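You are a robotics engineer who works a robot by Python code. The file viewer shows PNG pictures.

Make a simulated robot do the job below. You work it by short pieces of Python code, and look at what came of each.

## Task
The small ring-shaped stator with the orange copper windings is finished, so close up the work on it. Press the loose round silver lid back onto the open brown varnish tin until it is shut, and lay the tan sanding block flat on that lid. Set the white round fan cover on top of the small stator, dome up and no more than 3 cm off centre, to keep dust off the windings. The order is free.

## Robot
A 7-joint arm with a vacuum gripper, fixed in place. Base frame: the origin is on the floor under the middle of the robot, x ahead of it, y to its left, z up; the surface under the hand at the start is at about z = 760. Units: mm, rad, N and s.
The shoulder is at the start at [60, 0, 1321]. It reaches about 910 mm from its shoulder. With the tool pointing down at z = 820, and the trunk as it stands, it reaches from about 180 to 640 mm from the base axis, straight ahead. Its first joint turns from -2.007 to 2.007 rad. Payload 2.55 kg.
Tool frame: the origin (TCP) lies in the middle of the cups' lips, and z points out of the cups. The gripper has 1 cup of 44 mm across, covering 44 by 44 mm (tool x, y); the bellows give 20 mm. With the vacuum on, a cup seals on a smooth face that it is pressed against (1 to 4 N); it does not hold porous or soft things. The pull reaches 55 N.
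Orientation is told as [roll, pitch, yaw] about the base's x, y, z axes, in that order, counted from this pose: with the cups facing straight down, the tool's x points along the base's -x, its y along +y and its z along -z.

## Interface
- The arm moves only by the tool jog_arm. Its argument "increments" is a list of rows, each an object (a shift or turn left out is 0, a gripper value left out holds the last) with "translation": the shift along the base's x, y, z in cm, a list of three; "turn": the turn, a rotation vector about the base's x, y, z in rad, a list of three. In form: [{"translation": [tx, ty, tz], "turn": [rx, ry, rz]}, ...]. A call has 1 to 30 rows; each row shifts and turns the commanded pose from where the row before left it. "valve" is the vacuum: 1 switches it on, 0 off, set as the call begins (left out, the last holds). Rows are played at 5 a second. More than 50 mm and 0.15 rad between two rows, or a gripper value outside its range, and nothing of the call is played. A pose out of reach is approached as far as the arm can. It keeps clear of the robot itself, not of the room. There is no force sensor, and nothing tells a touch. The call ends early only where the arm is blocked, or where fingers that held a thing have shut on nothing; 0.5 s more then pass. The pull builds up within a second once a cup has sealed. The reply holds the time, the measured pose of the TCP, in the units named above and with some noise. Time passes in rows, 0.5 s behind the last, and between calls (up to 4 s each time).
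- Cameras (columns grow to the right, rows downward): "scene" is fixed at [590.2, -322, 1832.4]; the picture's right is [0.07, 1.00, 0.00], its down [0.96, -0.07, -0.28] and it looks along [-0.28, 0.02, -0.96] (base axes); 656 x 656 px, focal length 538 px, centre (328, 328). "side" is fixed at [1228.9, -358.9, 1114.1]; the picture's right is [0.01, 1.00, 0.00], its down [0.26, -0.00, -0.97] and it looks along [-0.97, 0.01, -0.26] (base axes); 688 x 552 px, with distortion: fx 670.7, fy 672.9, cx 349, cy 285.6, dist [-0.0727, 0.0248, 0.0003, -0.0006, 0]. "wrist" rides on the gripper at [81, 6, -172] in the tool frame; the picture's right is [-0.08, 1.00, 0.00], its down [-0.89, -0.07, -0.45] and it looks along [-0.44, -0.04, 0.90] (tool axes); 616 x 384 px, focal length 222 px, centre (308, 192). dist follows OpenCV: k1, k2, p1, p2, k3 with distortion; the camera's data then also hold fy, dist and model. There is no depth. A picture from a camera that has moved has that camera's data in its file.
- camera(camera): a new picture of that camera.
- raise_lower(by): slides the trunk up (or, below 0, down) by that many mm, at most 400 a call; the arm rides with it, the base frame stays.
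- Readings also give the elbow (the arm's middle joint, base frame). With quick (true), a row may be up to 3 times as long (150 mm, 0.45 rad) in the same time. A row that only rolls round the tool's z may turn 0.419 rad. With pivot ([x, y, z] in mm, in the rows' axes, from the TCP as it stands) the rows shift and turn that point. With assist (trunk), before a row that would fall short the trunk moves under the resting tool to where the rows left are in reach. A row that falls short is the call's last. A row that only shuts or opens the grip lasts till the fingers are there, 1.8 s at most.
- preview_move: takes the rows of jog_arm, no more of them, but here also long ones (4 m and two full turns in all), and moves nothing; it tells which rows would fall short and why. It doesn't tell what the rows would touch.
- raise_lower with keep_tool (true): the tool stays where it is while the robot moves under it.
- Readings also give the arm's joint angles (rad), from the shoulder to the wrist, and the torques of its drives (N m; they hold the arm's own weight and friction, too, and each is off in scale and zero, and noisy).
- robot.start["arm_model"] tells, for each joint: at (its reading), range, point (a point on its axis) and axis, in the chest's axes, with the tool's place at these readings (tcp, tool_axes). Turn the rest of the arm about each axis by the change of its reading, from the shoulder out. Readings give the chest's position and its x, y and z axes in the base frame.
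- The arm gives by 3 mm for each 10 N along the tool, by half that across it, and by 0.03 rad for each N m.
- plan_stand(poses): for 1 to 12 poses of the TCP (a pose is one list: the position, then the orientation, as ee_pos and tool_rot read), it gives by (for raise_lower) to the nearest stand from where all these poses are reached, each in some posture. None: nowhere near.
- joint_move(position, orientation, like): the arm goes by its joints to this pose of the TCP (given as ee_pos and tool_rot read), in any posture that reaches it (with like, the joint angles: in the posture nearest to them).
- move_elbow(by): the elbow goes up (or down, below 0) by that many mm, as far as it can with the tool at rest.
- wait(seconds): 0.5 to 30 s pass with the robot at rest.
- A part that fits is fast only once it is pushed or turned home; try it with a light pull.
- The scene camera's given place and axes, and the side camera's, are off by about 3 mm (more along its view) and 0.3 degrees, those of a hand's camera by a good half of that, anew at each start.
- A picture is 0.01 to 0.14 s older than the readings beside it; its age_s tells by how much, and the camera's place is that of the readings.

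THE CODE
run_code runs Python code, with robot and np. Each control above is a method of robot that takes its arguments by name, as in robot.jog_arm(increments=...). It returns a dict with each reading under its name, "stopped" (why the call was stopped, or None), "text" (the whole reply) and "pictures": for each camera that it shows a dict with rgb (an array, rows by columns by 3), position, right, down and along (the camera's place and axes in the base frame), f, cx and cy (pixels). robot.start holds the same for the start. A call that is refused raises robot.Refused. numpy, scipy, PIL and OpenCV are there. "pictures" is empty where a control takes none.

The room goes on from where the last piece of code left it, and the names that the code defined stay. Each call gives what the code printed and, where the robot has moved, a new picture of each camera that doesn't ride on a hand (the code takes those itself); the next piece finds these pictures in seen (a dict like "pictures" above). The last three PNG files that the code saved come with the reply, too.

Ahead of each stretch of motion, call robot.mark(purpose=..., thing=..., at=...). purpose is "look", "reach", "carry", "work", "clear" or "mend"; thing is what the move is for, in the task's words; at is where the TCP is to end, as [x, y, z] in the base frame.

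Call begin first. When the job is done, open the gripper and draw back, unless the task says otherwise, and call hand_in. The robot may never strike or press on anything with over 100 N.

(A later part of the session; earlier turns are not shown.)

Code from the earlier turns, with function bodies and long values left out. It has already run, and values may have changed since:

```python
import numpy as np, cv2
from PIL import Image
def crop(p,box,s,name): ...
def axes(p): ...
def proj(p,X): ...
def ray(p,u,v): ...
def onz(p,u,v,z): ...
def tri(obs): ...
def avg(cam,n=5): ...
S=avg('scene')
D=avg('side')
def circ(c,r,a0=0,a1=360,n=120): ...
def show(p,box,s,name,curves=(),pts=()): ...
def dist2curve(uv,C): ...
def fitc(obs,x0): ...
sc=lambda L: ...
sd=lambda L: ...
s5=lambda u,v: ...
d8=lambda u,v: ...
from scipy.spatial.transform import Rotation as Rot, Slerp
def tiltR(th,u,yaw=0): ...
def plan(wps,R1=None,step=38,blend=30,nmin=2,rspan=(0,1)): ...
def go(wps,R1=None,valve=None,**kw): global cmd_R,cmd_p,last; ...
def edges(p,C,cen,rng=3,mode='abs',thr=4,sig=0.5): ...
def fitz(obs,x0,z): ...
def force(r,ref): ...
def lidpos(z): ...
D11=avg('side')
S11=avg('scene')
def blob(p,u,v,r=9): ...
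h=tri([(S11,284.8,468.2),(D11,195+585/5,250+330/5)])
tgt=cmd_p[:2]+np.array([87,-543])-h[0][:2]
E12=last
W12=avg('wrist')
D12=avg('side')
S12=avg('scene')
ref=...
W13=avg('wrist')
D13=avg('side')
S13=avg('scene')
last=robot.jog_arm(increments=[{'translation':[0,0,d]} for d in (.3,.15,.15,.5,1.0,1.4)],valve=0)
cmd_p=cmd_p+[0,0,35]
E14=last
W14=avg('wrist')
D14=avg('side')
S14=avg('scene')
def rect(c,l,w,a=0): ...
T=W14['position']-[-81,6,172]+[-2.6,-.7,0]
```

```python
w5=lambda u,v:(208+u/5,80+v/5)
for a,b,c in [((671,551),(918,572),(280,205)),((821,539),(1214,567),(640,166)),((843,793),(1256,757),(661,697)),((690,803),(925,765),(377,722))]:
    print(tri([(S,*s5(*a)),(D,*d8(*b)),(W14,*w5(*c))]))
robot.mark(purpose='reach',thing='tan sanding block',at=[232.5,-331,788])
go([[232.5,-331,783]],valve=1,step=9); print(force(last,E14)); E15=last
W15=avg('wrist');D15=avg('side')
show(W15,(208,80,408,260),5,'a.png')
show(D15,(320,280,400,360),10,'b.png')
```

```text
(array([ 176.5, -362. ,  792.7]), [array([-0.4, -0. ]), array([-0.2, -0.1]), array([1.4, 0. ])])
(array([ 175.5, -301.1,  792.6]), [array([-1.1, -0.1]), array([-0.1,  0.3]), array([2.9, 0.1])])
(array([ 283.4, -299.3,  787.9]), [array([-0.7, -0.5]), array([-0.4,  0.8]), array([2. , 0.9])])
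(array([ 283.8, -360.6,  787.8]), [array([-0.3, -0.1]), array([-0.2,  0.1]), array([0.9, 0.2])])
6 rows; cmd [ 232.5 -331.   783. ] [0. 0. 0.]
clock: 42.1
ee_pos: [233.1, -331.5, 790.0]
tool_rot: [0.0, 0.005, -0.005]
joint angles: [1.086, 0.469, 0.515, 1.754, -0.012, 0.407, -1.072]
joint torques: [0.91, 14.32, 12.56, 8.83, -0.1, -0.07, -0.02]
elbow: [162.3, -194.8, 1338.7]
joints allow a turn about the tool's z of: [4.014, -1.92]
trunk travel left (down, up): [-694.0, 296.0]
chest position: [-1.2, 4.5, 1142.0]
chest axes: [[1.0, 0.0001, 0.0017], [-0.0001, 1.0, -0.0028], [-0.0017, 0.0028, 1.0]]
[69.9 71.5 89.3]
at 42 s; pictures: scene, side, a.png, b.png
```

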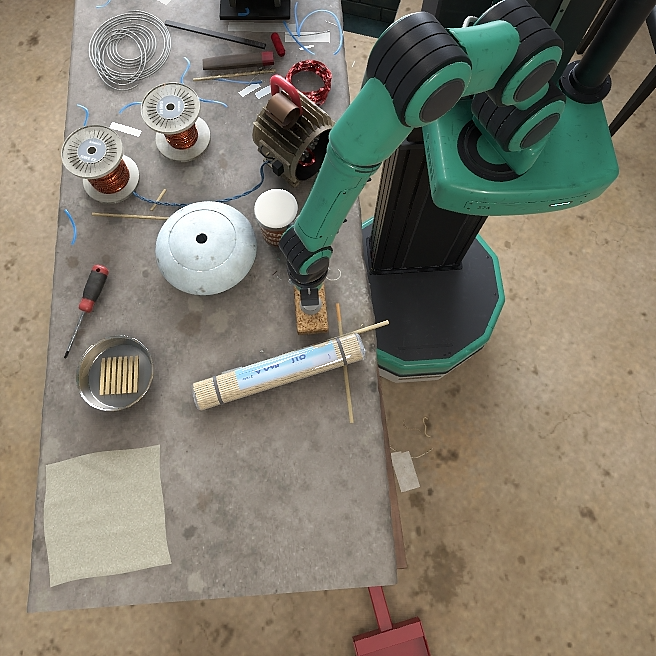

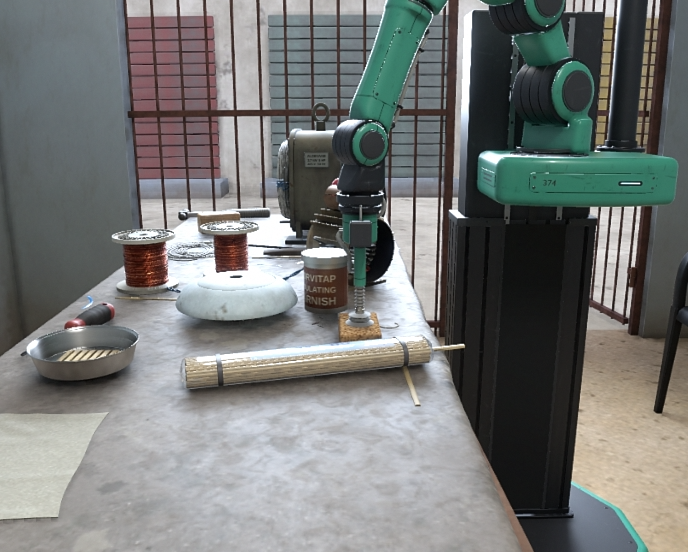

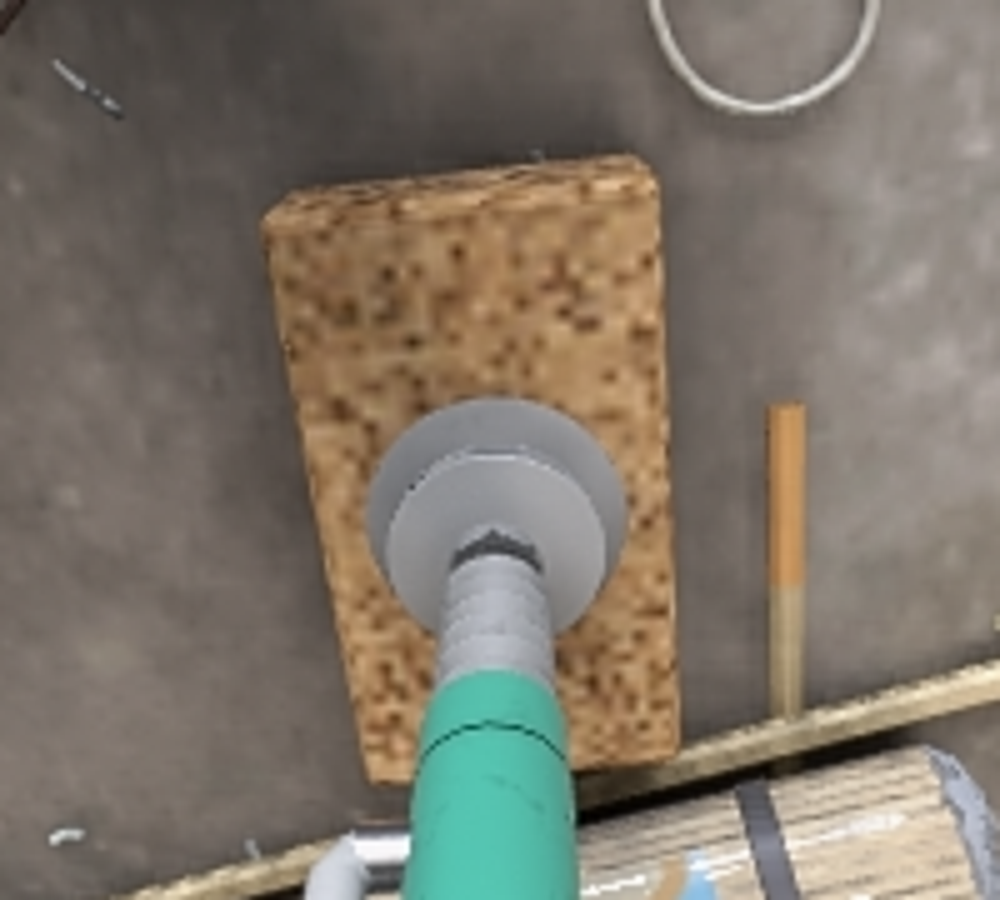

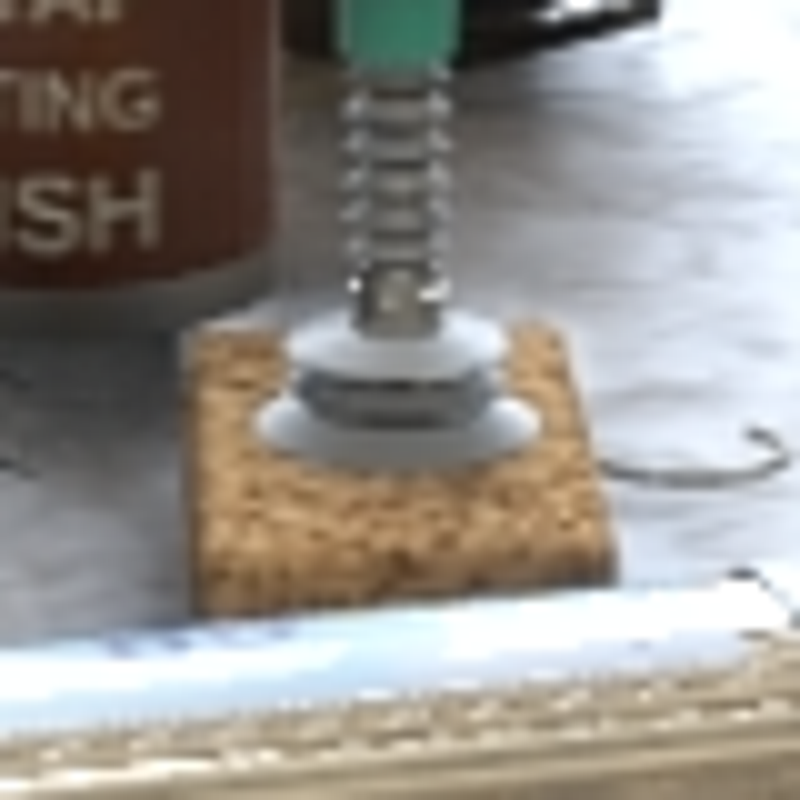

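```python
robot.mark(purpose='carry',thing='tan sanding block',at=[52,-387,893])
go([[232.5,-331,930],[52,-387,930],[52,-387,902]],blend=60,step=30); E16=last
W16=avg('wrist');D16=avg('side');S16=avg('scene')
show(W16,(208,80,408,260),5,'a.png',[circ([48.8,-387.8,863],43.3)])
show(D16,(285,205,365,320),9,'b.png')
show(S16,(235,160,325,255),10,'c.png',[rect([47.3,-386.4,901],108,61,.014)])
```

```text
13 rows; cmd [  52. -387.  902.] [0. 0. 0.]
clock: 45.7
ee_pos: [52.6, -384.9, 900.6]
tool_rot: [0.002, -0.001, -0.001]
joint angles: [1.588, 0.253, 0.398, 1.81, -0.003, 0.684, -1.585]
joint torques: [-0.65, 10.41, 10.17, 9.94, 0.01, -0.16, 0.0]
elbow: [57.0, -162.7, 1397.9]
joints allow a turn about the tool's z of: [4.538, -1.396]
trunk travel left (down, up): [-694.0, 296.0]
chest position: [-1.8, 1.2, 1141.2]
chest axes: [[1.0, 0.0, 0.0011], [0.0, 1.0, -0.0023], [-0.0011, 0.0023, 1.0]]
at 46 s; pictures: scene, side, a.png, b.png, c.png
```

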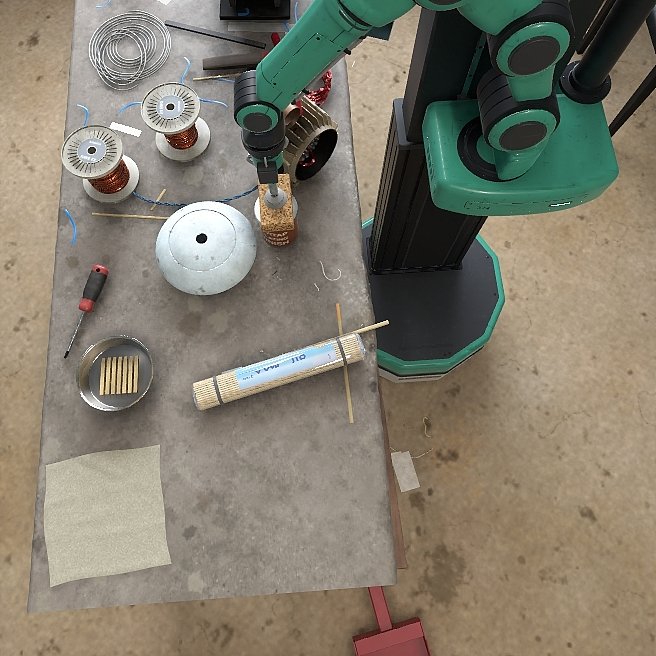

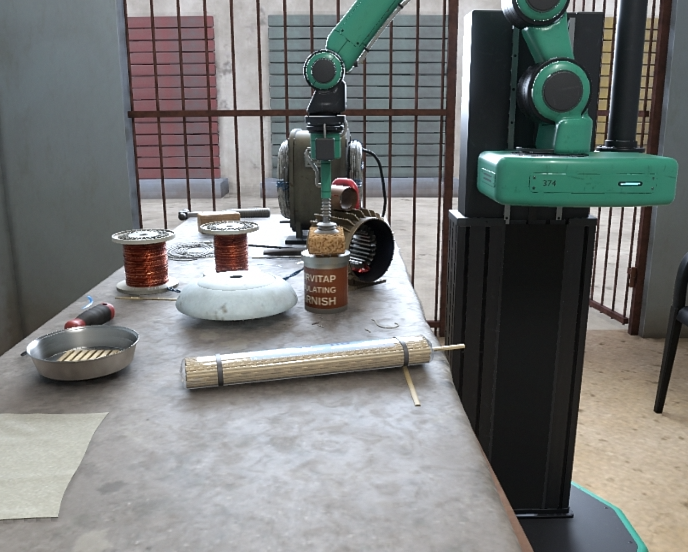

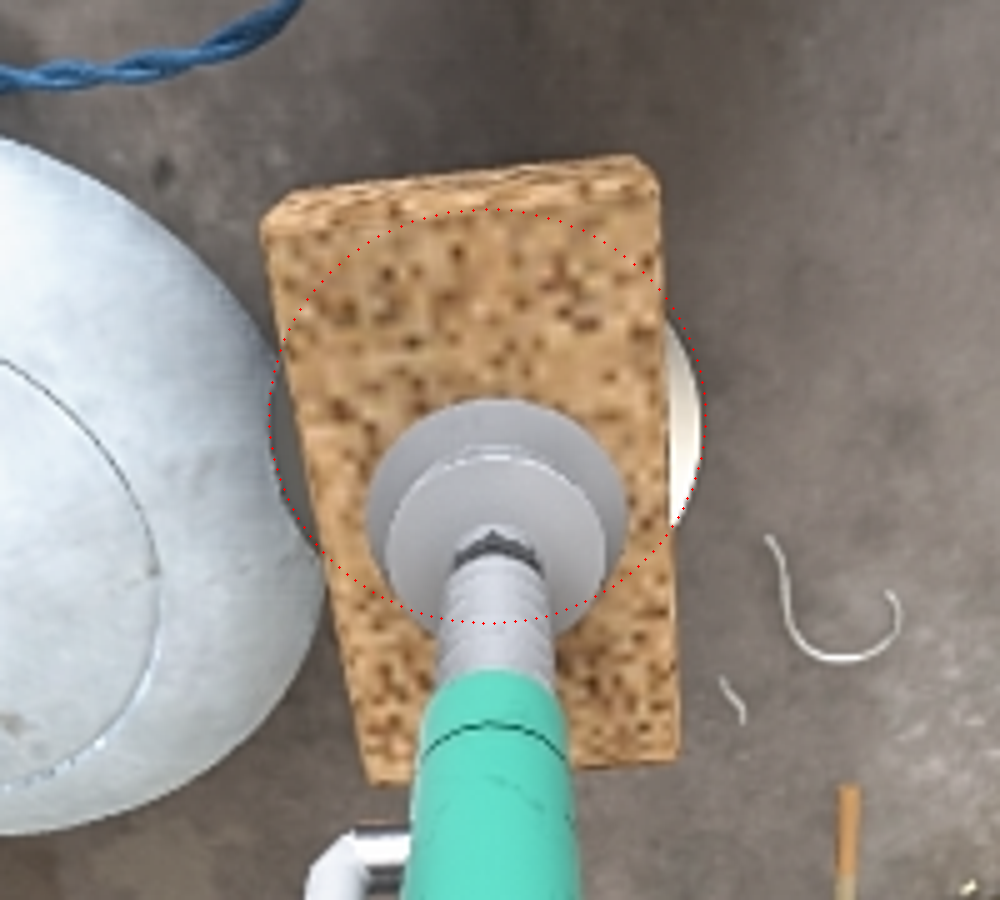

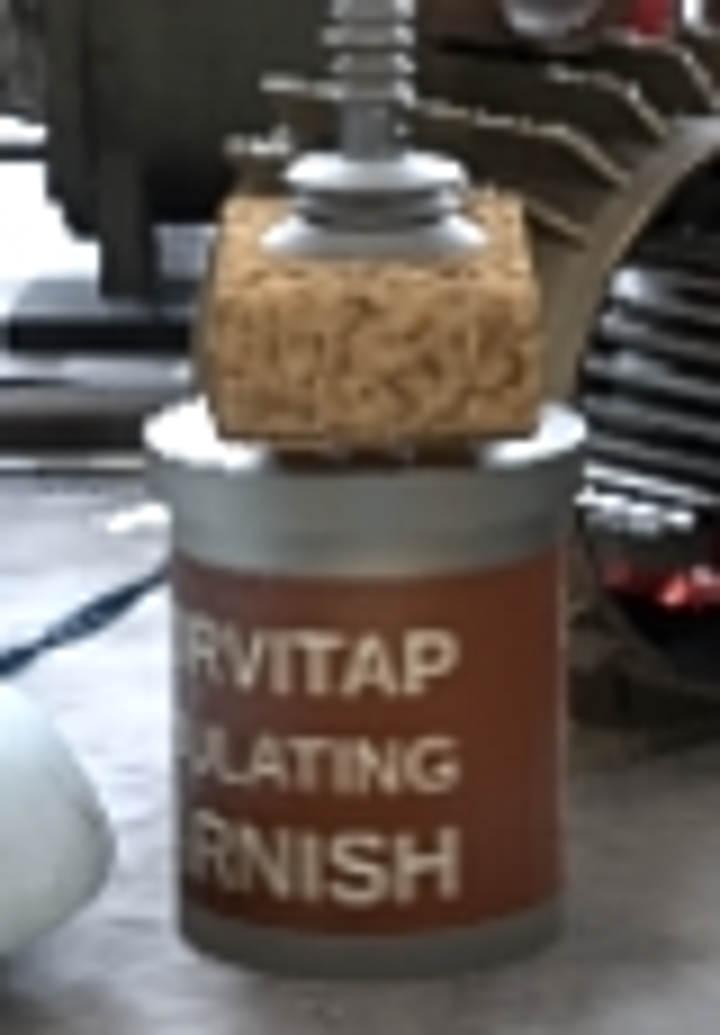

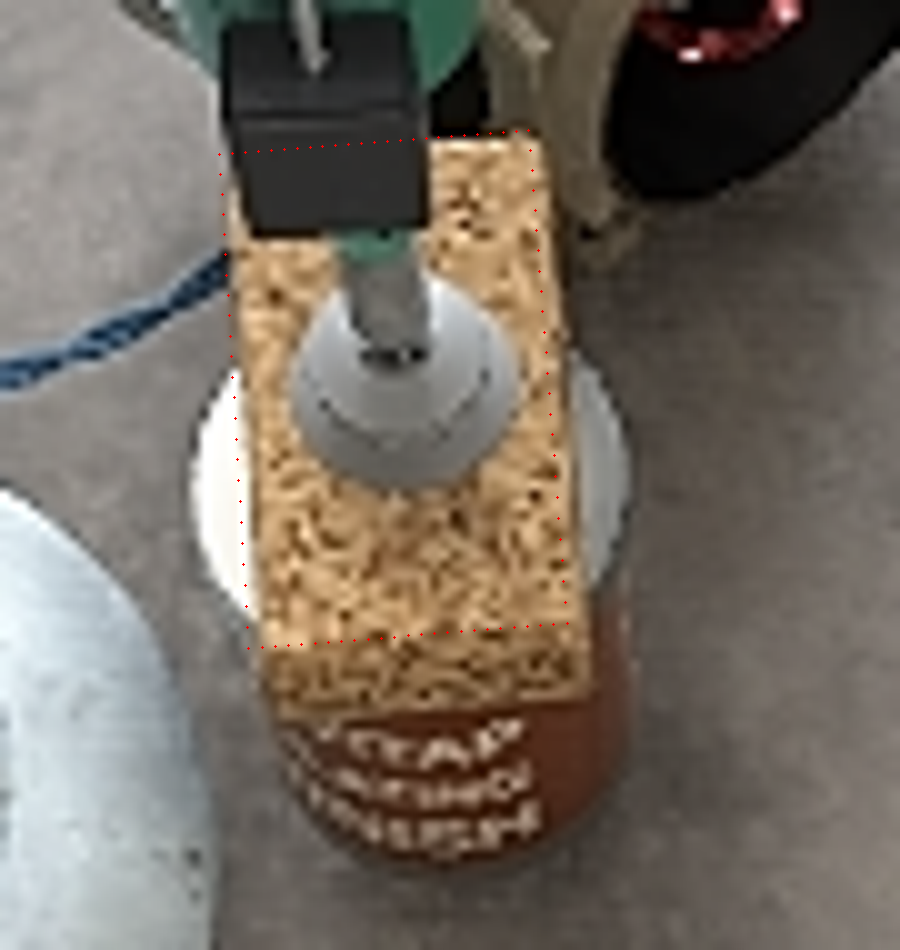

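```python
robot.mark(purpose='carry',thing='tan sanding block',at=[51.3,-389,893])
go([[51.3,-389,891.5]],step=4); F=force(last,E16); print(F)
if F[0]>1.5:
    robot.mark(purpose='clear',thing='tan sanding block',at=[51.3,-389,1010])
    ds=(.15,.1,.1,.5,1.2,2.2,3,2.6,1.4,.6)
    last=robot.jog_arm(increments=[{'translation':[0,0,d]} for d in ds],valve=0); cmd_p=cmd_p+[0,0,10*sum(ds)]; print(last['text'])
W17=avg('wrist');D17=avg('side');S17=avg('scene')
print('cover hole',tri([(S17,125+383/5,150+441/5),(D17,160+381/5,230+234/5)]))
show(W17,(130,20,420,240),4,'a.png')
show(D17,(160,200,380,340),5.5,'b.png',[circ([47.3,-386.4,863.1],43.8,-100,100,30)])
show(S17,(125,150,345,350),5,'c.png',[circ([86.7,-541.8,828],11.8,n=24)])
```

```text
4 rows; cmd [  51.3 -389.   891.5] [0. 0. 0.]
clock: 46.9
ee_pos: [52.3, -387.1, 892.4]
tool_rot: [0.001, -0.003, -0.001]
joint angles: [1.592, 0.272, 0.407, 1.801, 0.0, 0.661, -1.59]
joint torques: [0.23, 10.91, 10.9, 9.56, 0.21, -0.39, -0.06]
elbow: [53.7, -171.8, 1393.1]
joints allow a turn about the tool's z of: [4.538, -1.396]
trunk travel left (down, up): [-694.0, 296.0]
chest position: [-1.8, 1.7, 1141.2]
chest axes: [[1.0, 0.0, 0.0011], [0.0, 1.0, -0.0027], [-0.0011, 0.0027, 1.0]]
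[ 1.3  2.1 -1.8]
cover hole (array([  85. , -543.6,  828.6]), [array([-0.1,  0. ]), array([0.1, 0. ])])
at 47 s; pictures: scene, side, a.png, b.png, c.png
```

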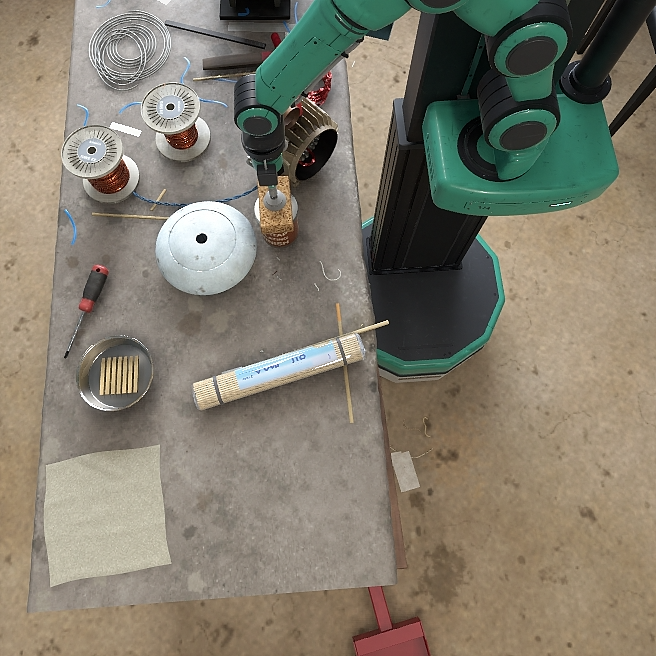

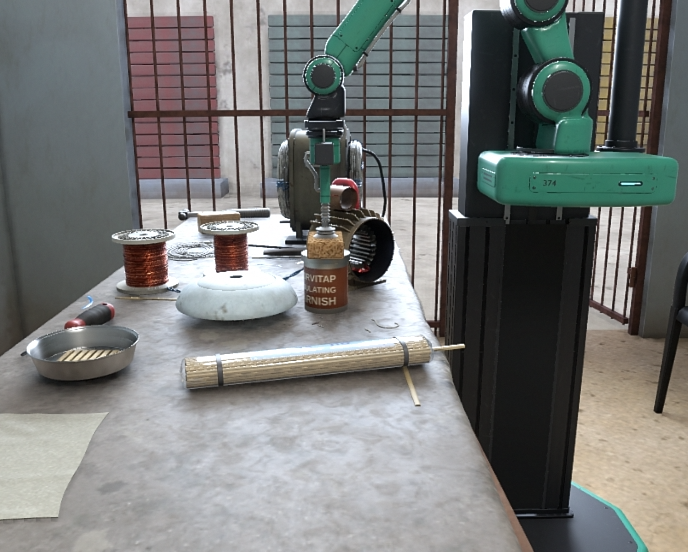

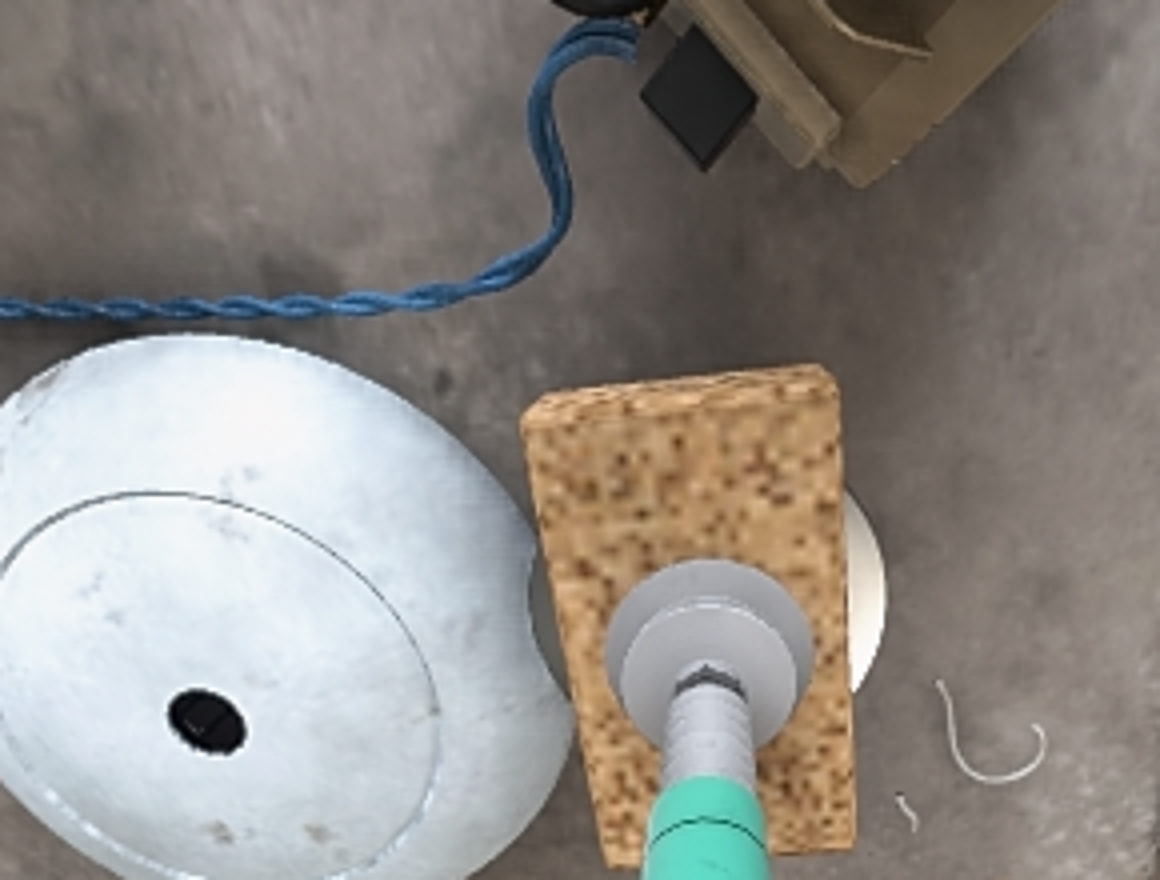

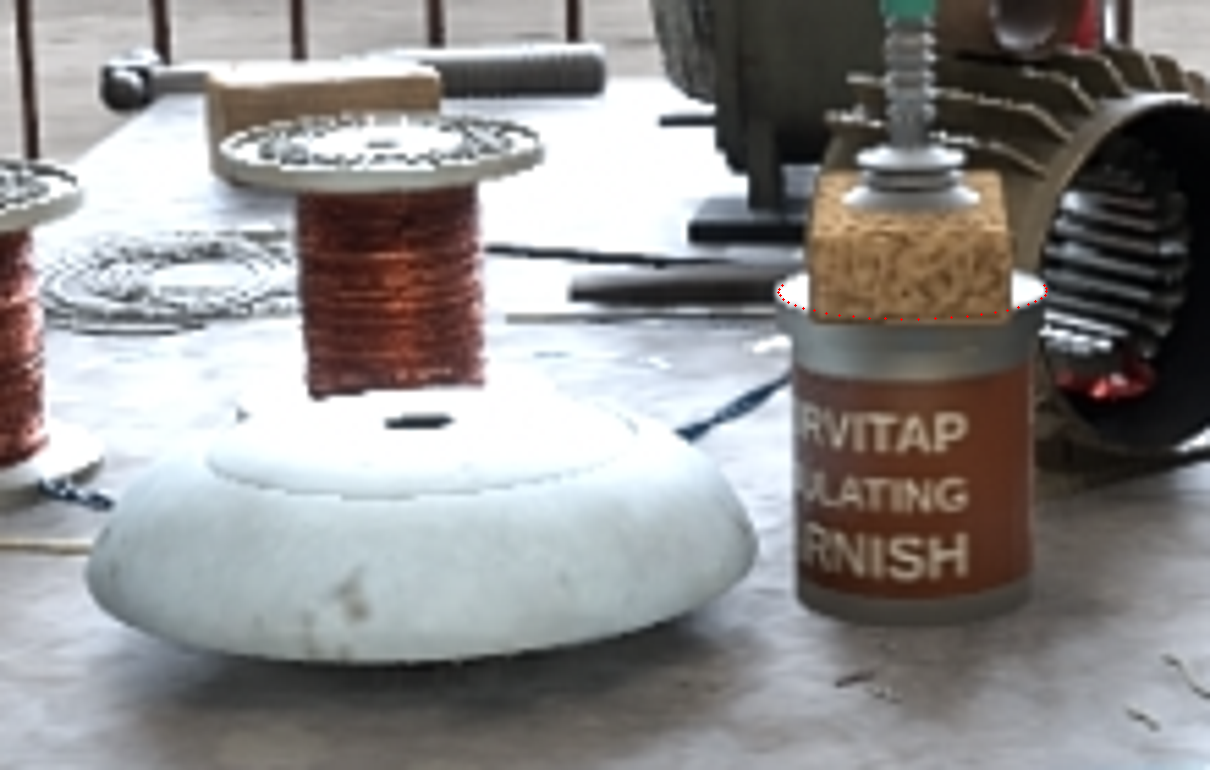

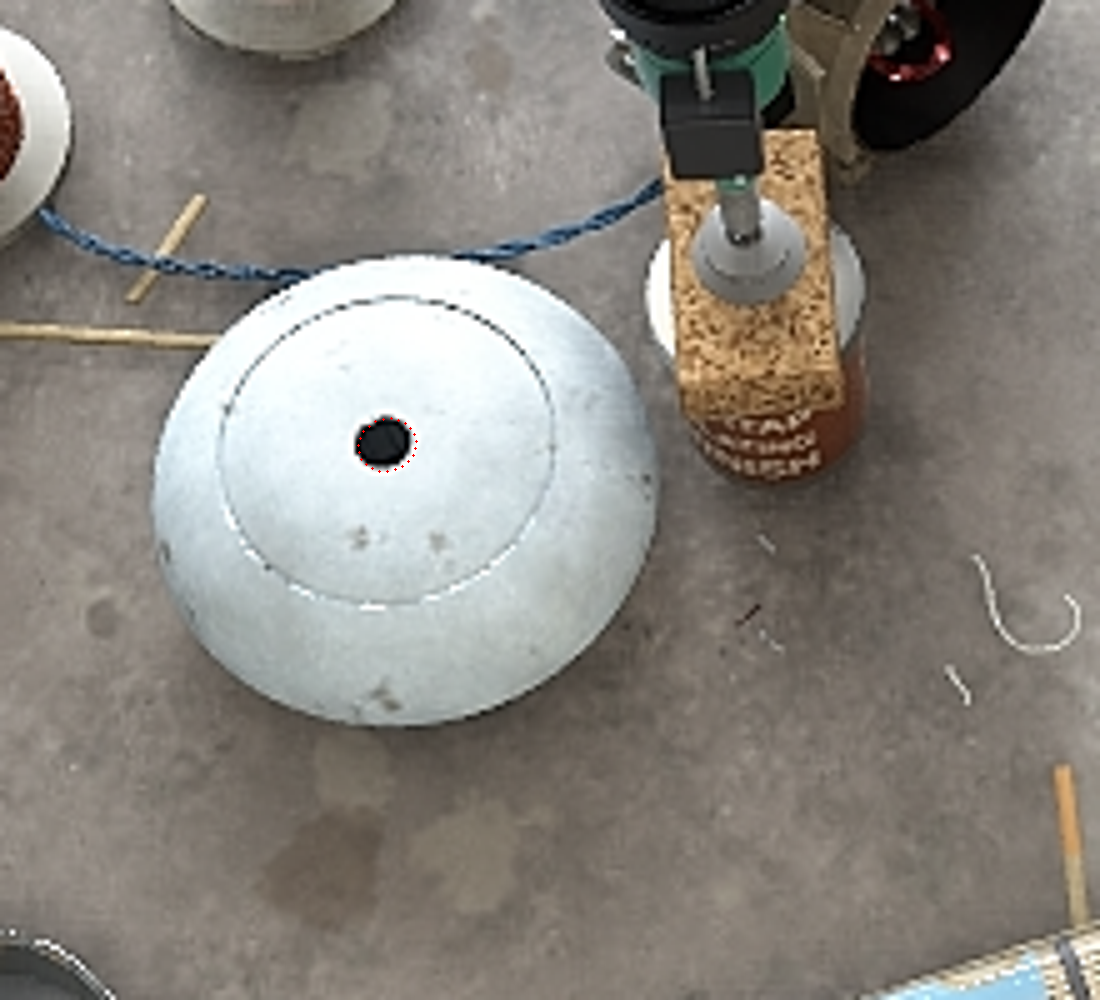

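```python
ds=(.05,.05,.1,.5,1.2,2.2,3,2.6,1.4,.6)
rows=[{'translation':[0,0,d]} for d in ds]
t=robot.preview_move(increments=rows)['text']; print(t)
robot.mark(purpose='clear',thing='tan sanding block',at=[51.3,-389,1008])
if 'every row' in t:
    last=robot.jog_arm(increments=rows,valve=0)
else:
    last=robot.jog_arm(increments=rows[:5],valve=0); last=robot.raise_lower(by=100)
print(last['text'])
W18=avg('wrist');D18=avg('side');S18=avg('scene')
show(D18,(160,170,380,340),5.5,'b.png',[circ([47.3,-386.4,863.1],43.8,-100,100,30)])
show(W18,(130,20,420,240),4,'a.png')
Image.fromarray(np.clip(np.abs(S18['flt']-S['flt'])*3,0,255).astype(np.uint8)).save('c.png')
```

```text
every row is in reach
clock: 50.4
ee_pos: [50.5, -388.0, 1007.9]
tool_rot: [0.001, -0.003, -0.001]
joint angles: [1.593, 0.101, 0.274, 1.798, 0.002, 0.969, -1.592]
joint torques: [-0.78, -9.42, -8.48, -7.29, 0.05, -0.17, -0.01]
elbow: [58.5, -106.3, 1432.9]
joints allow a turn about the tool's z of: [4.538, -1.396]
trunk travel left (down, up): [-694.0, 296.0]
chest position: [0.6, -0.1, 1141.9]
chest axes: [[1.0, 0.0, 0.0007], [0.0, 1.0, 0.0002], [-0.0007, -0.0002, 1.0]]
at 50 s; pictures: scene, side, b.png, a.png, c.png
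```

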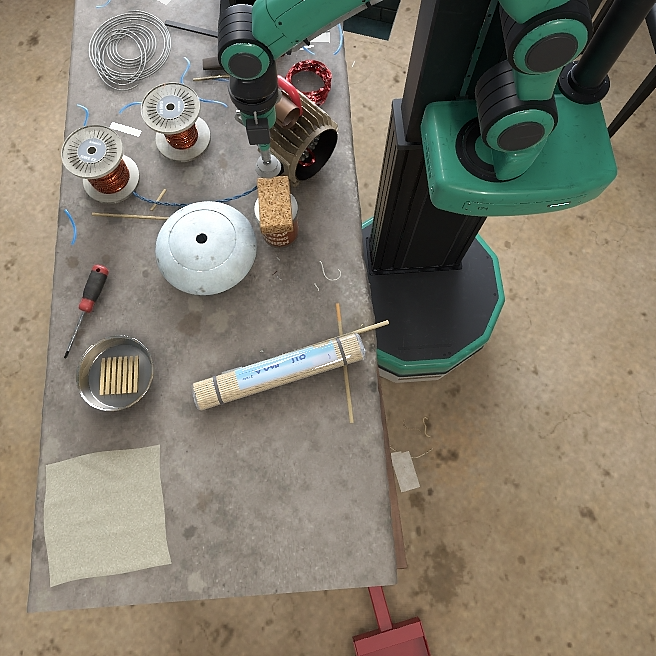

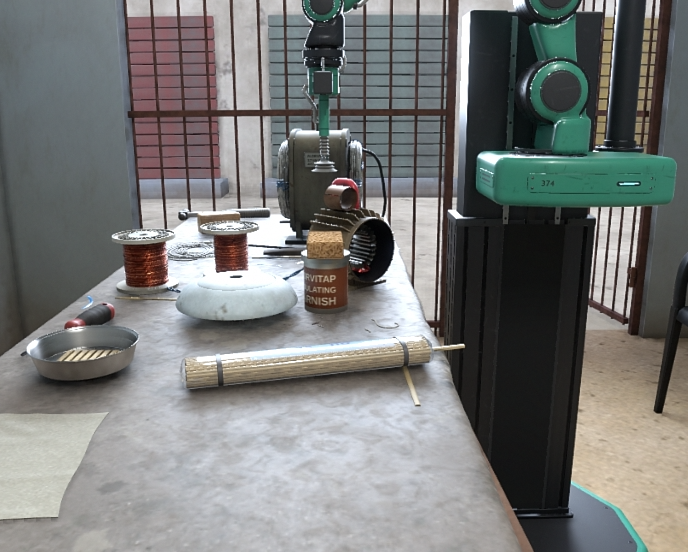

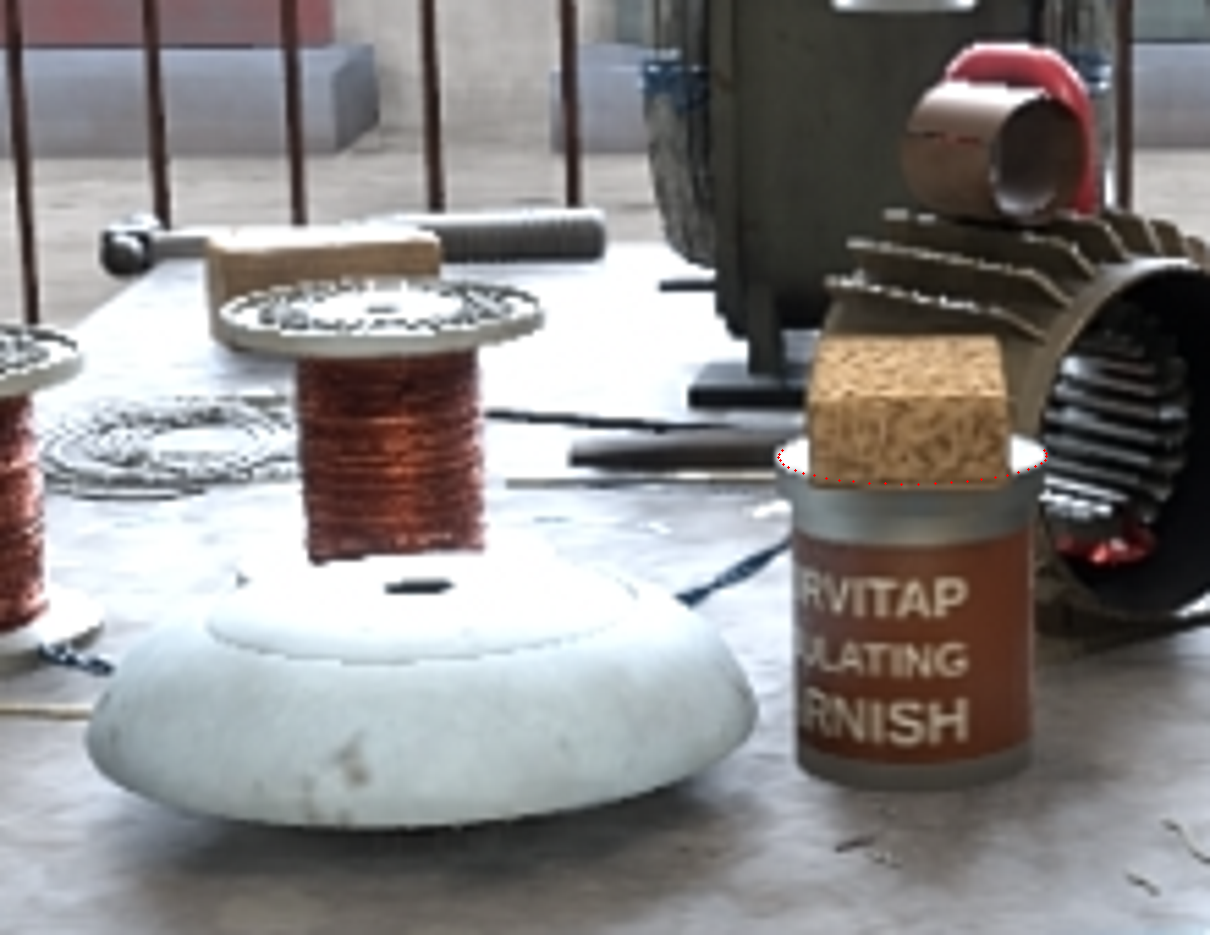

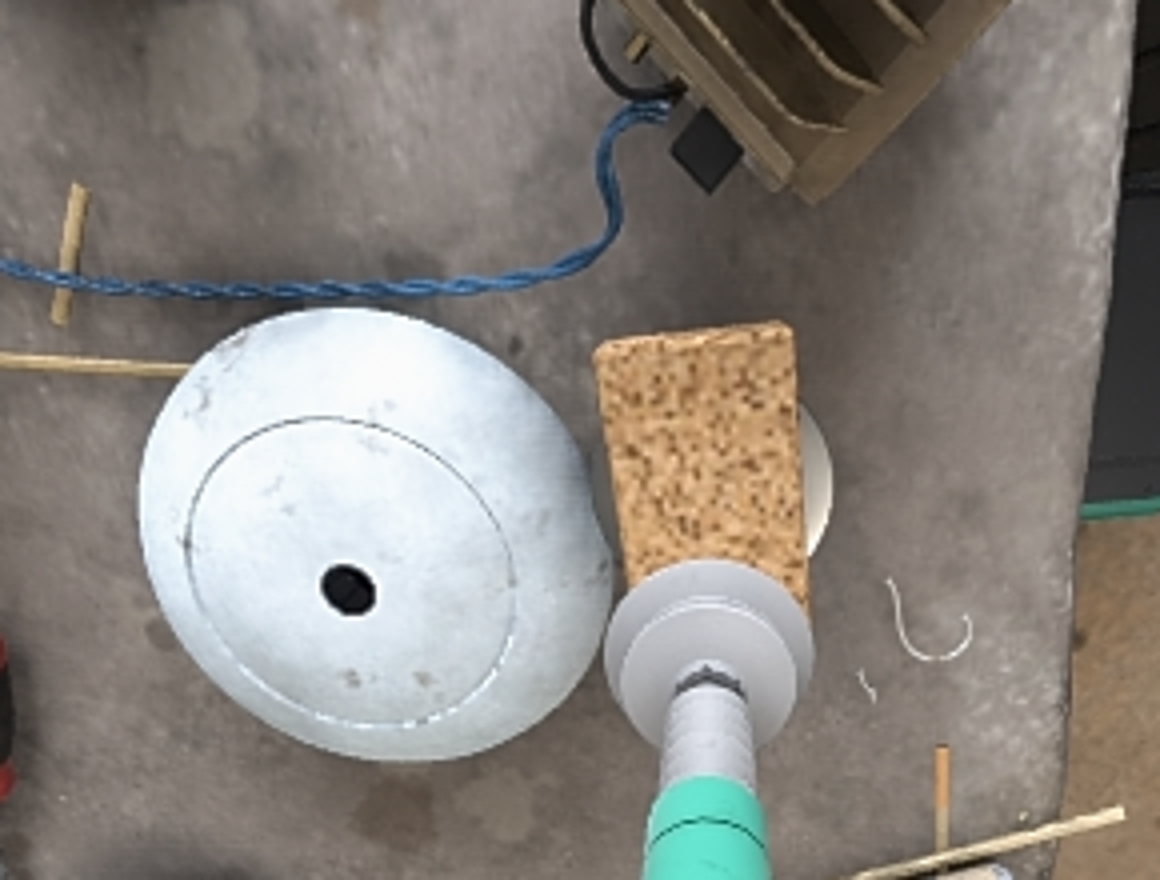

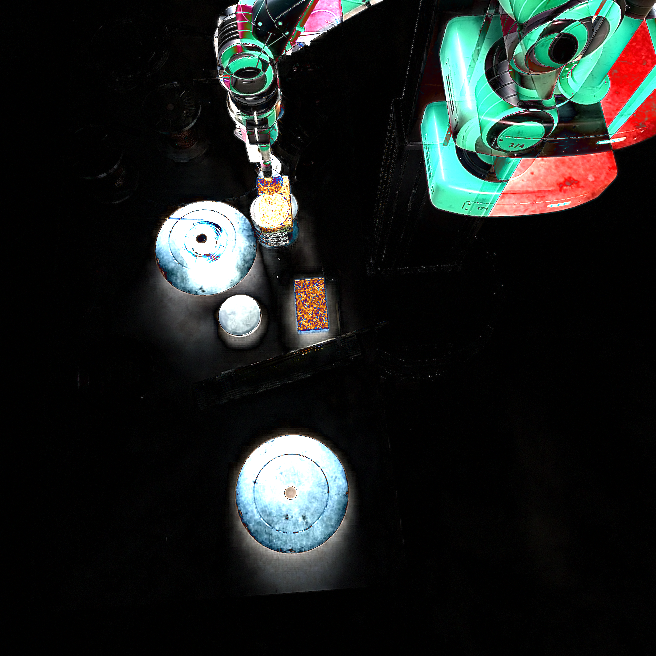

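Request:
hand_in()

```text
Handed in.
```

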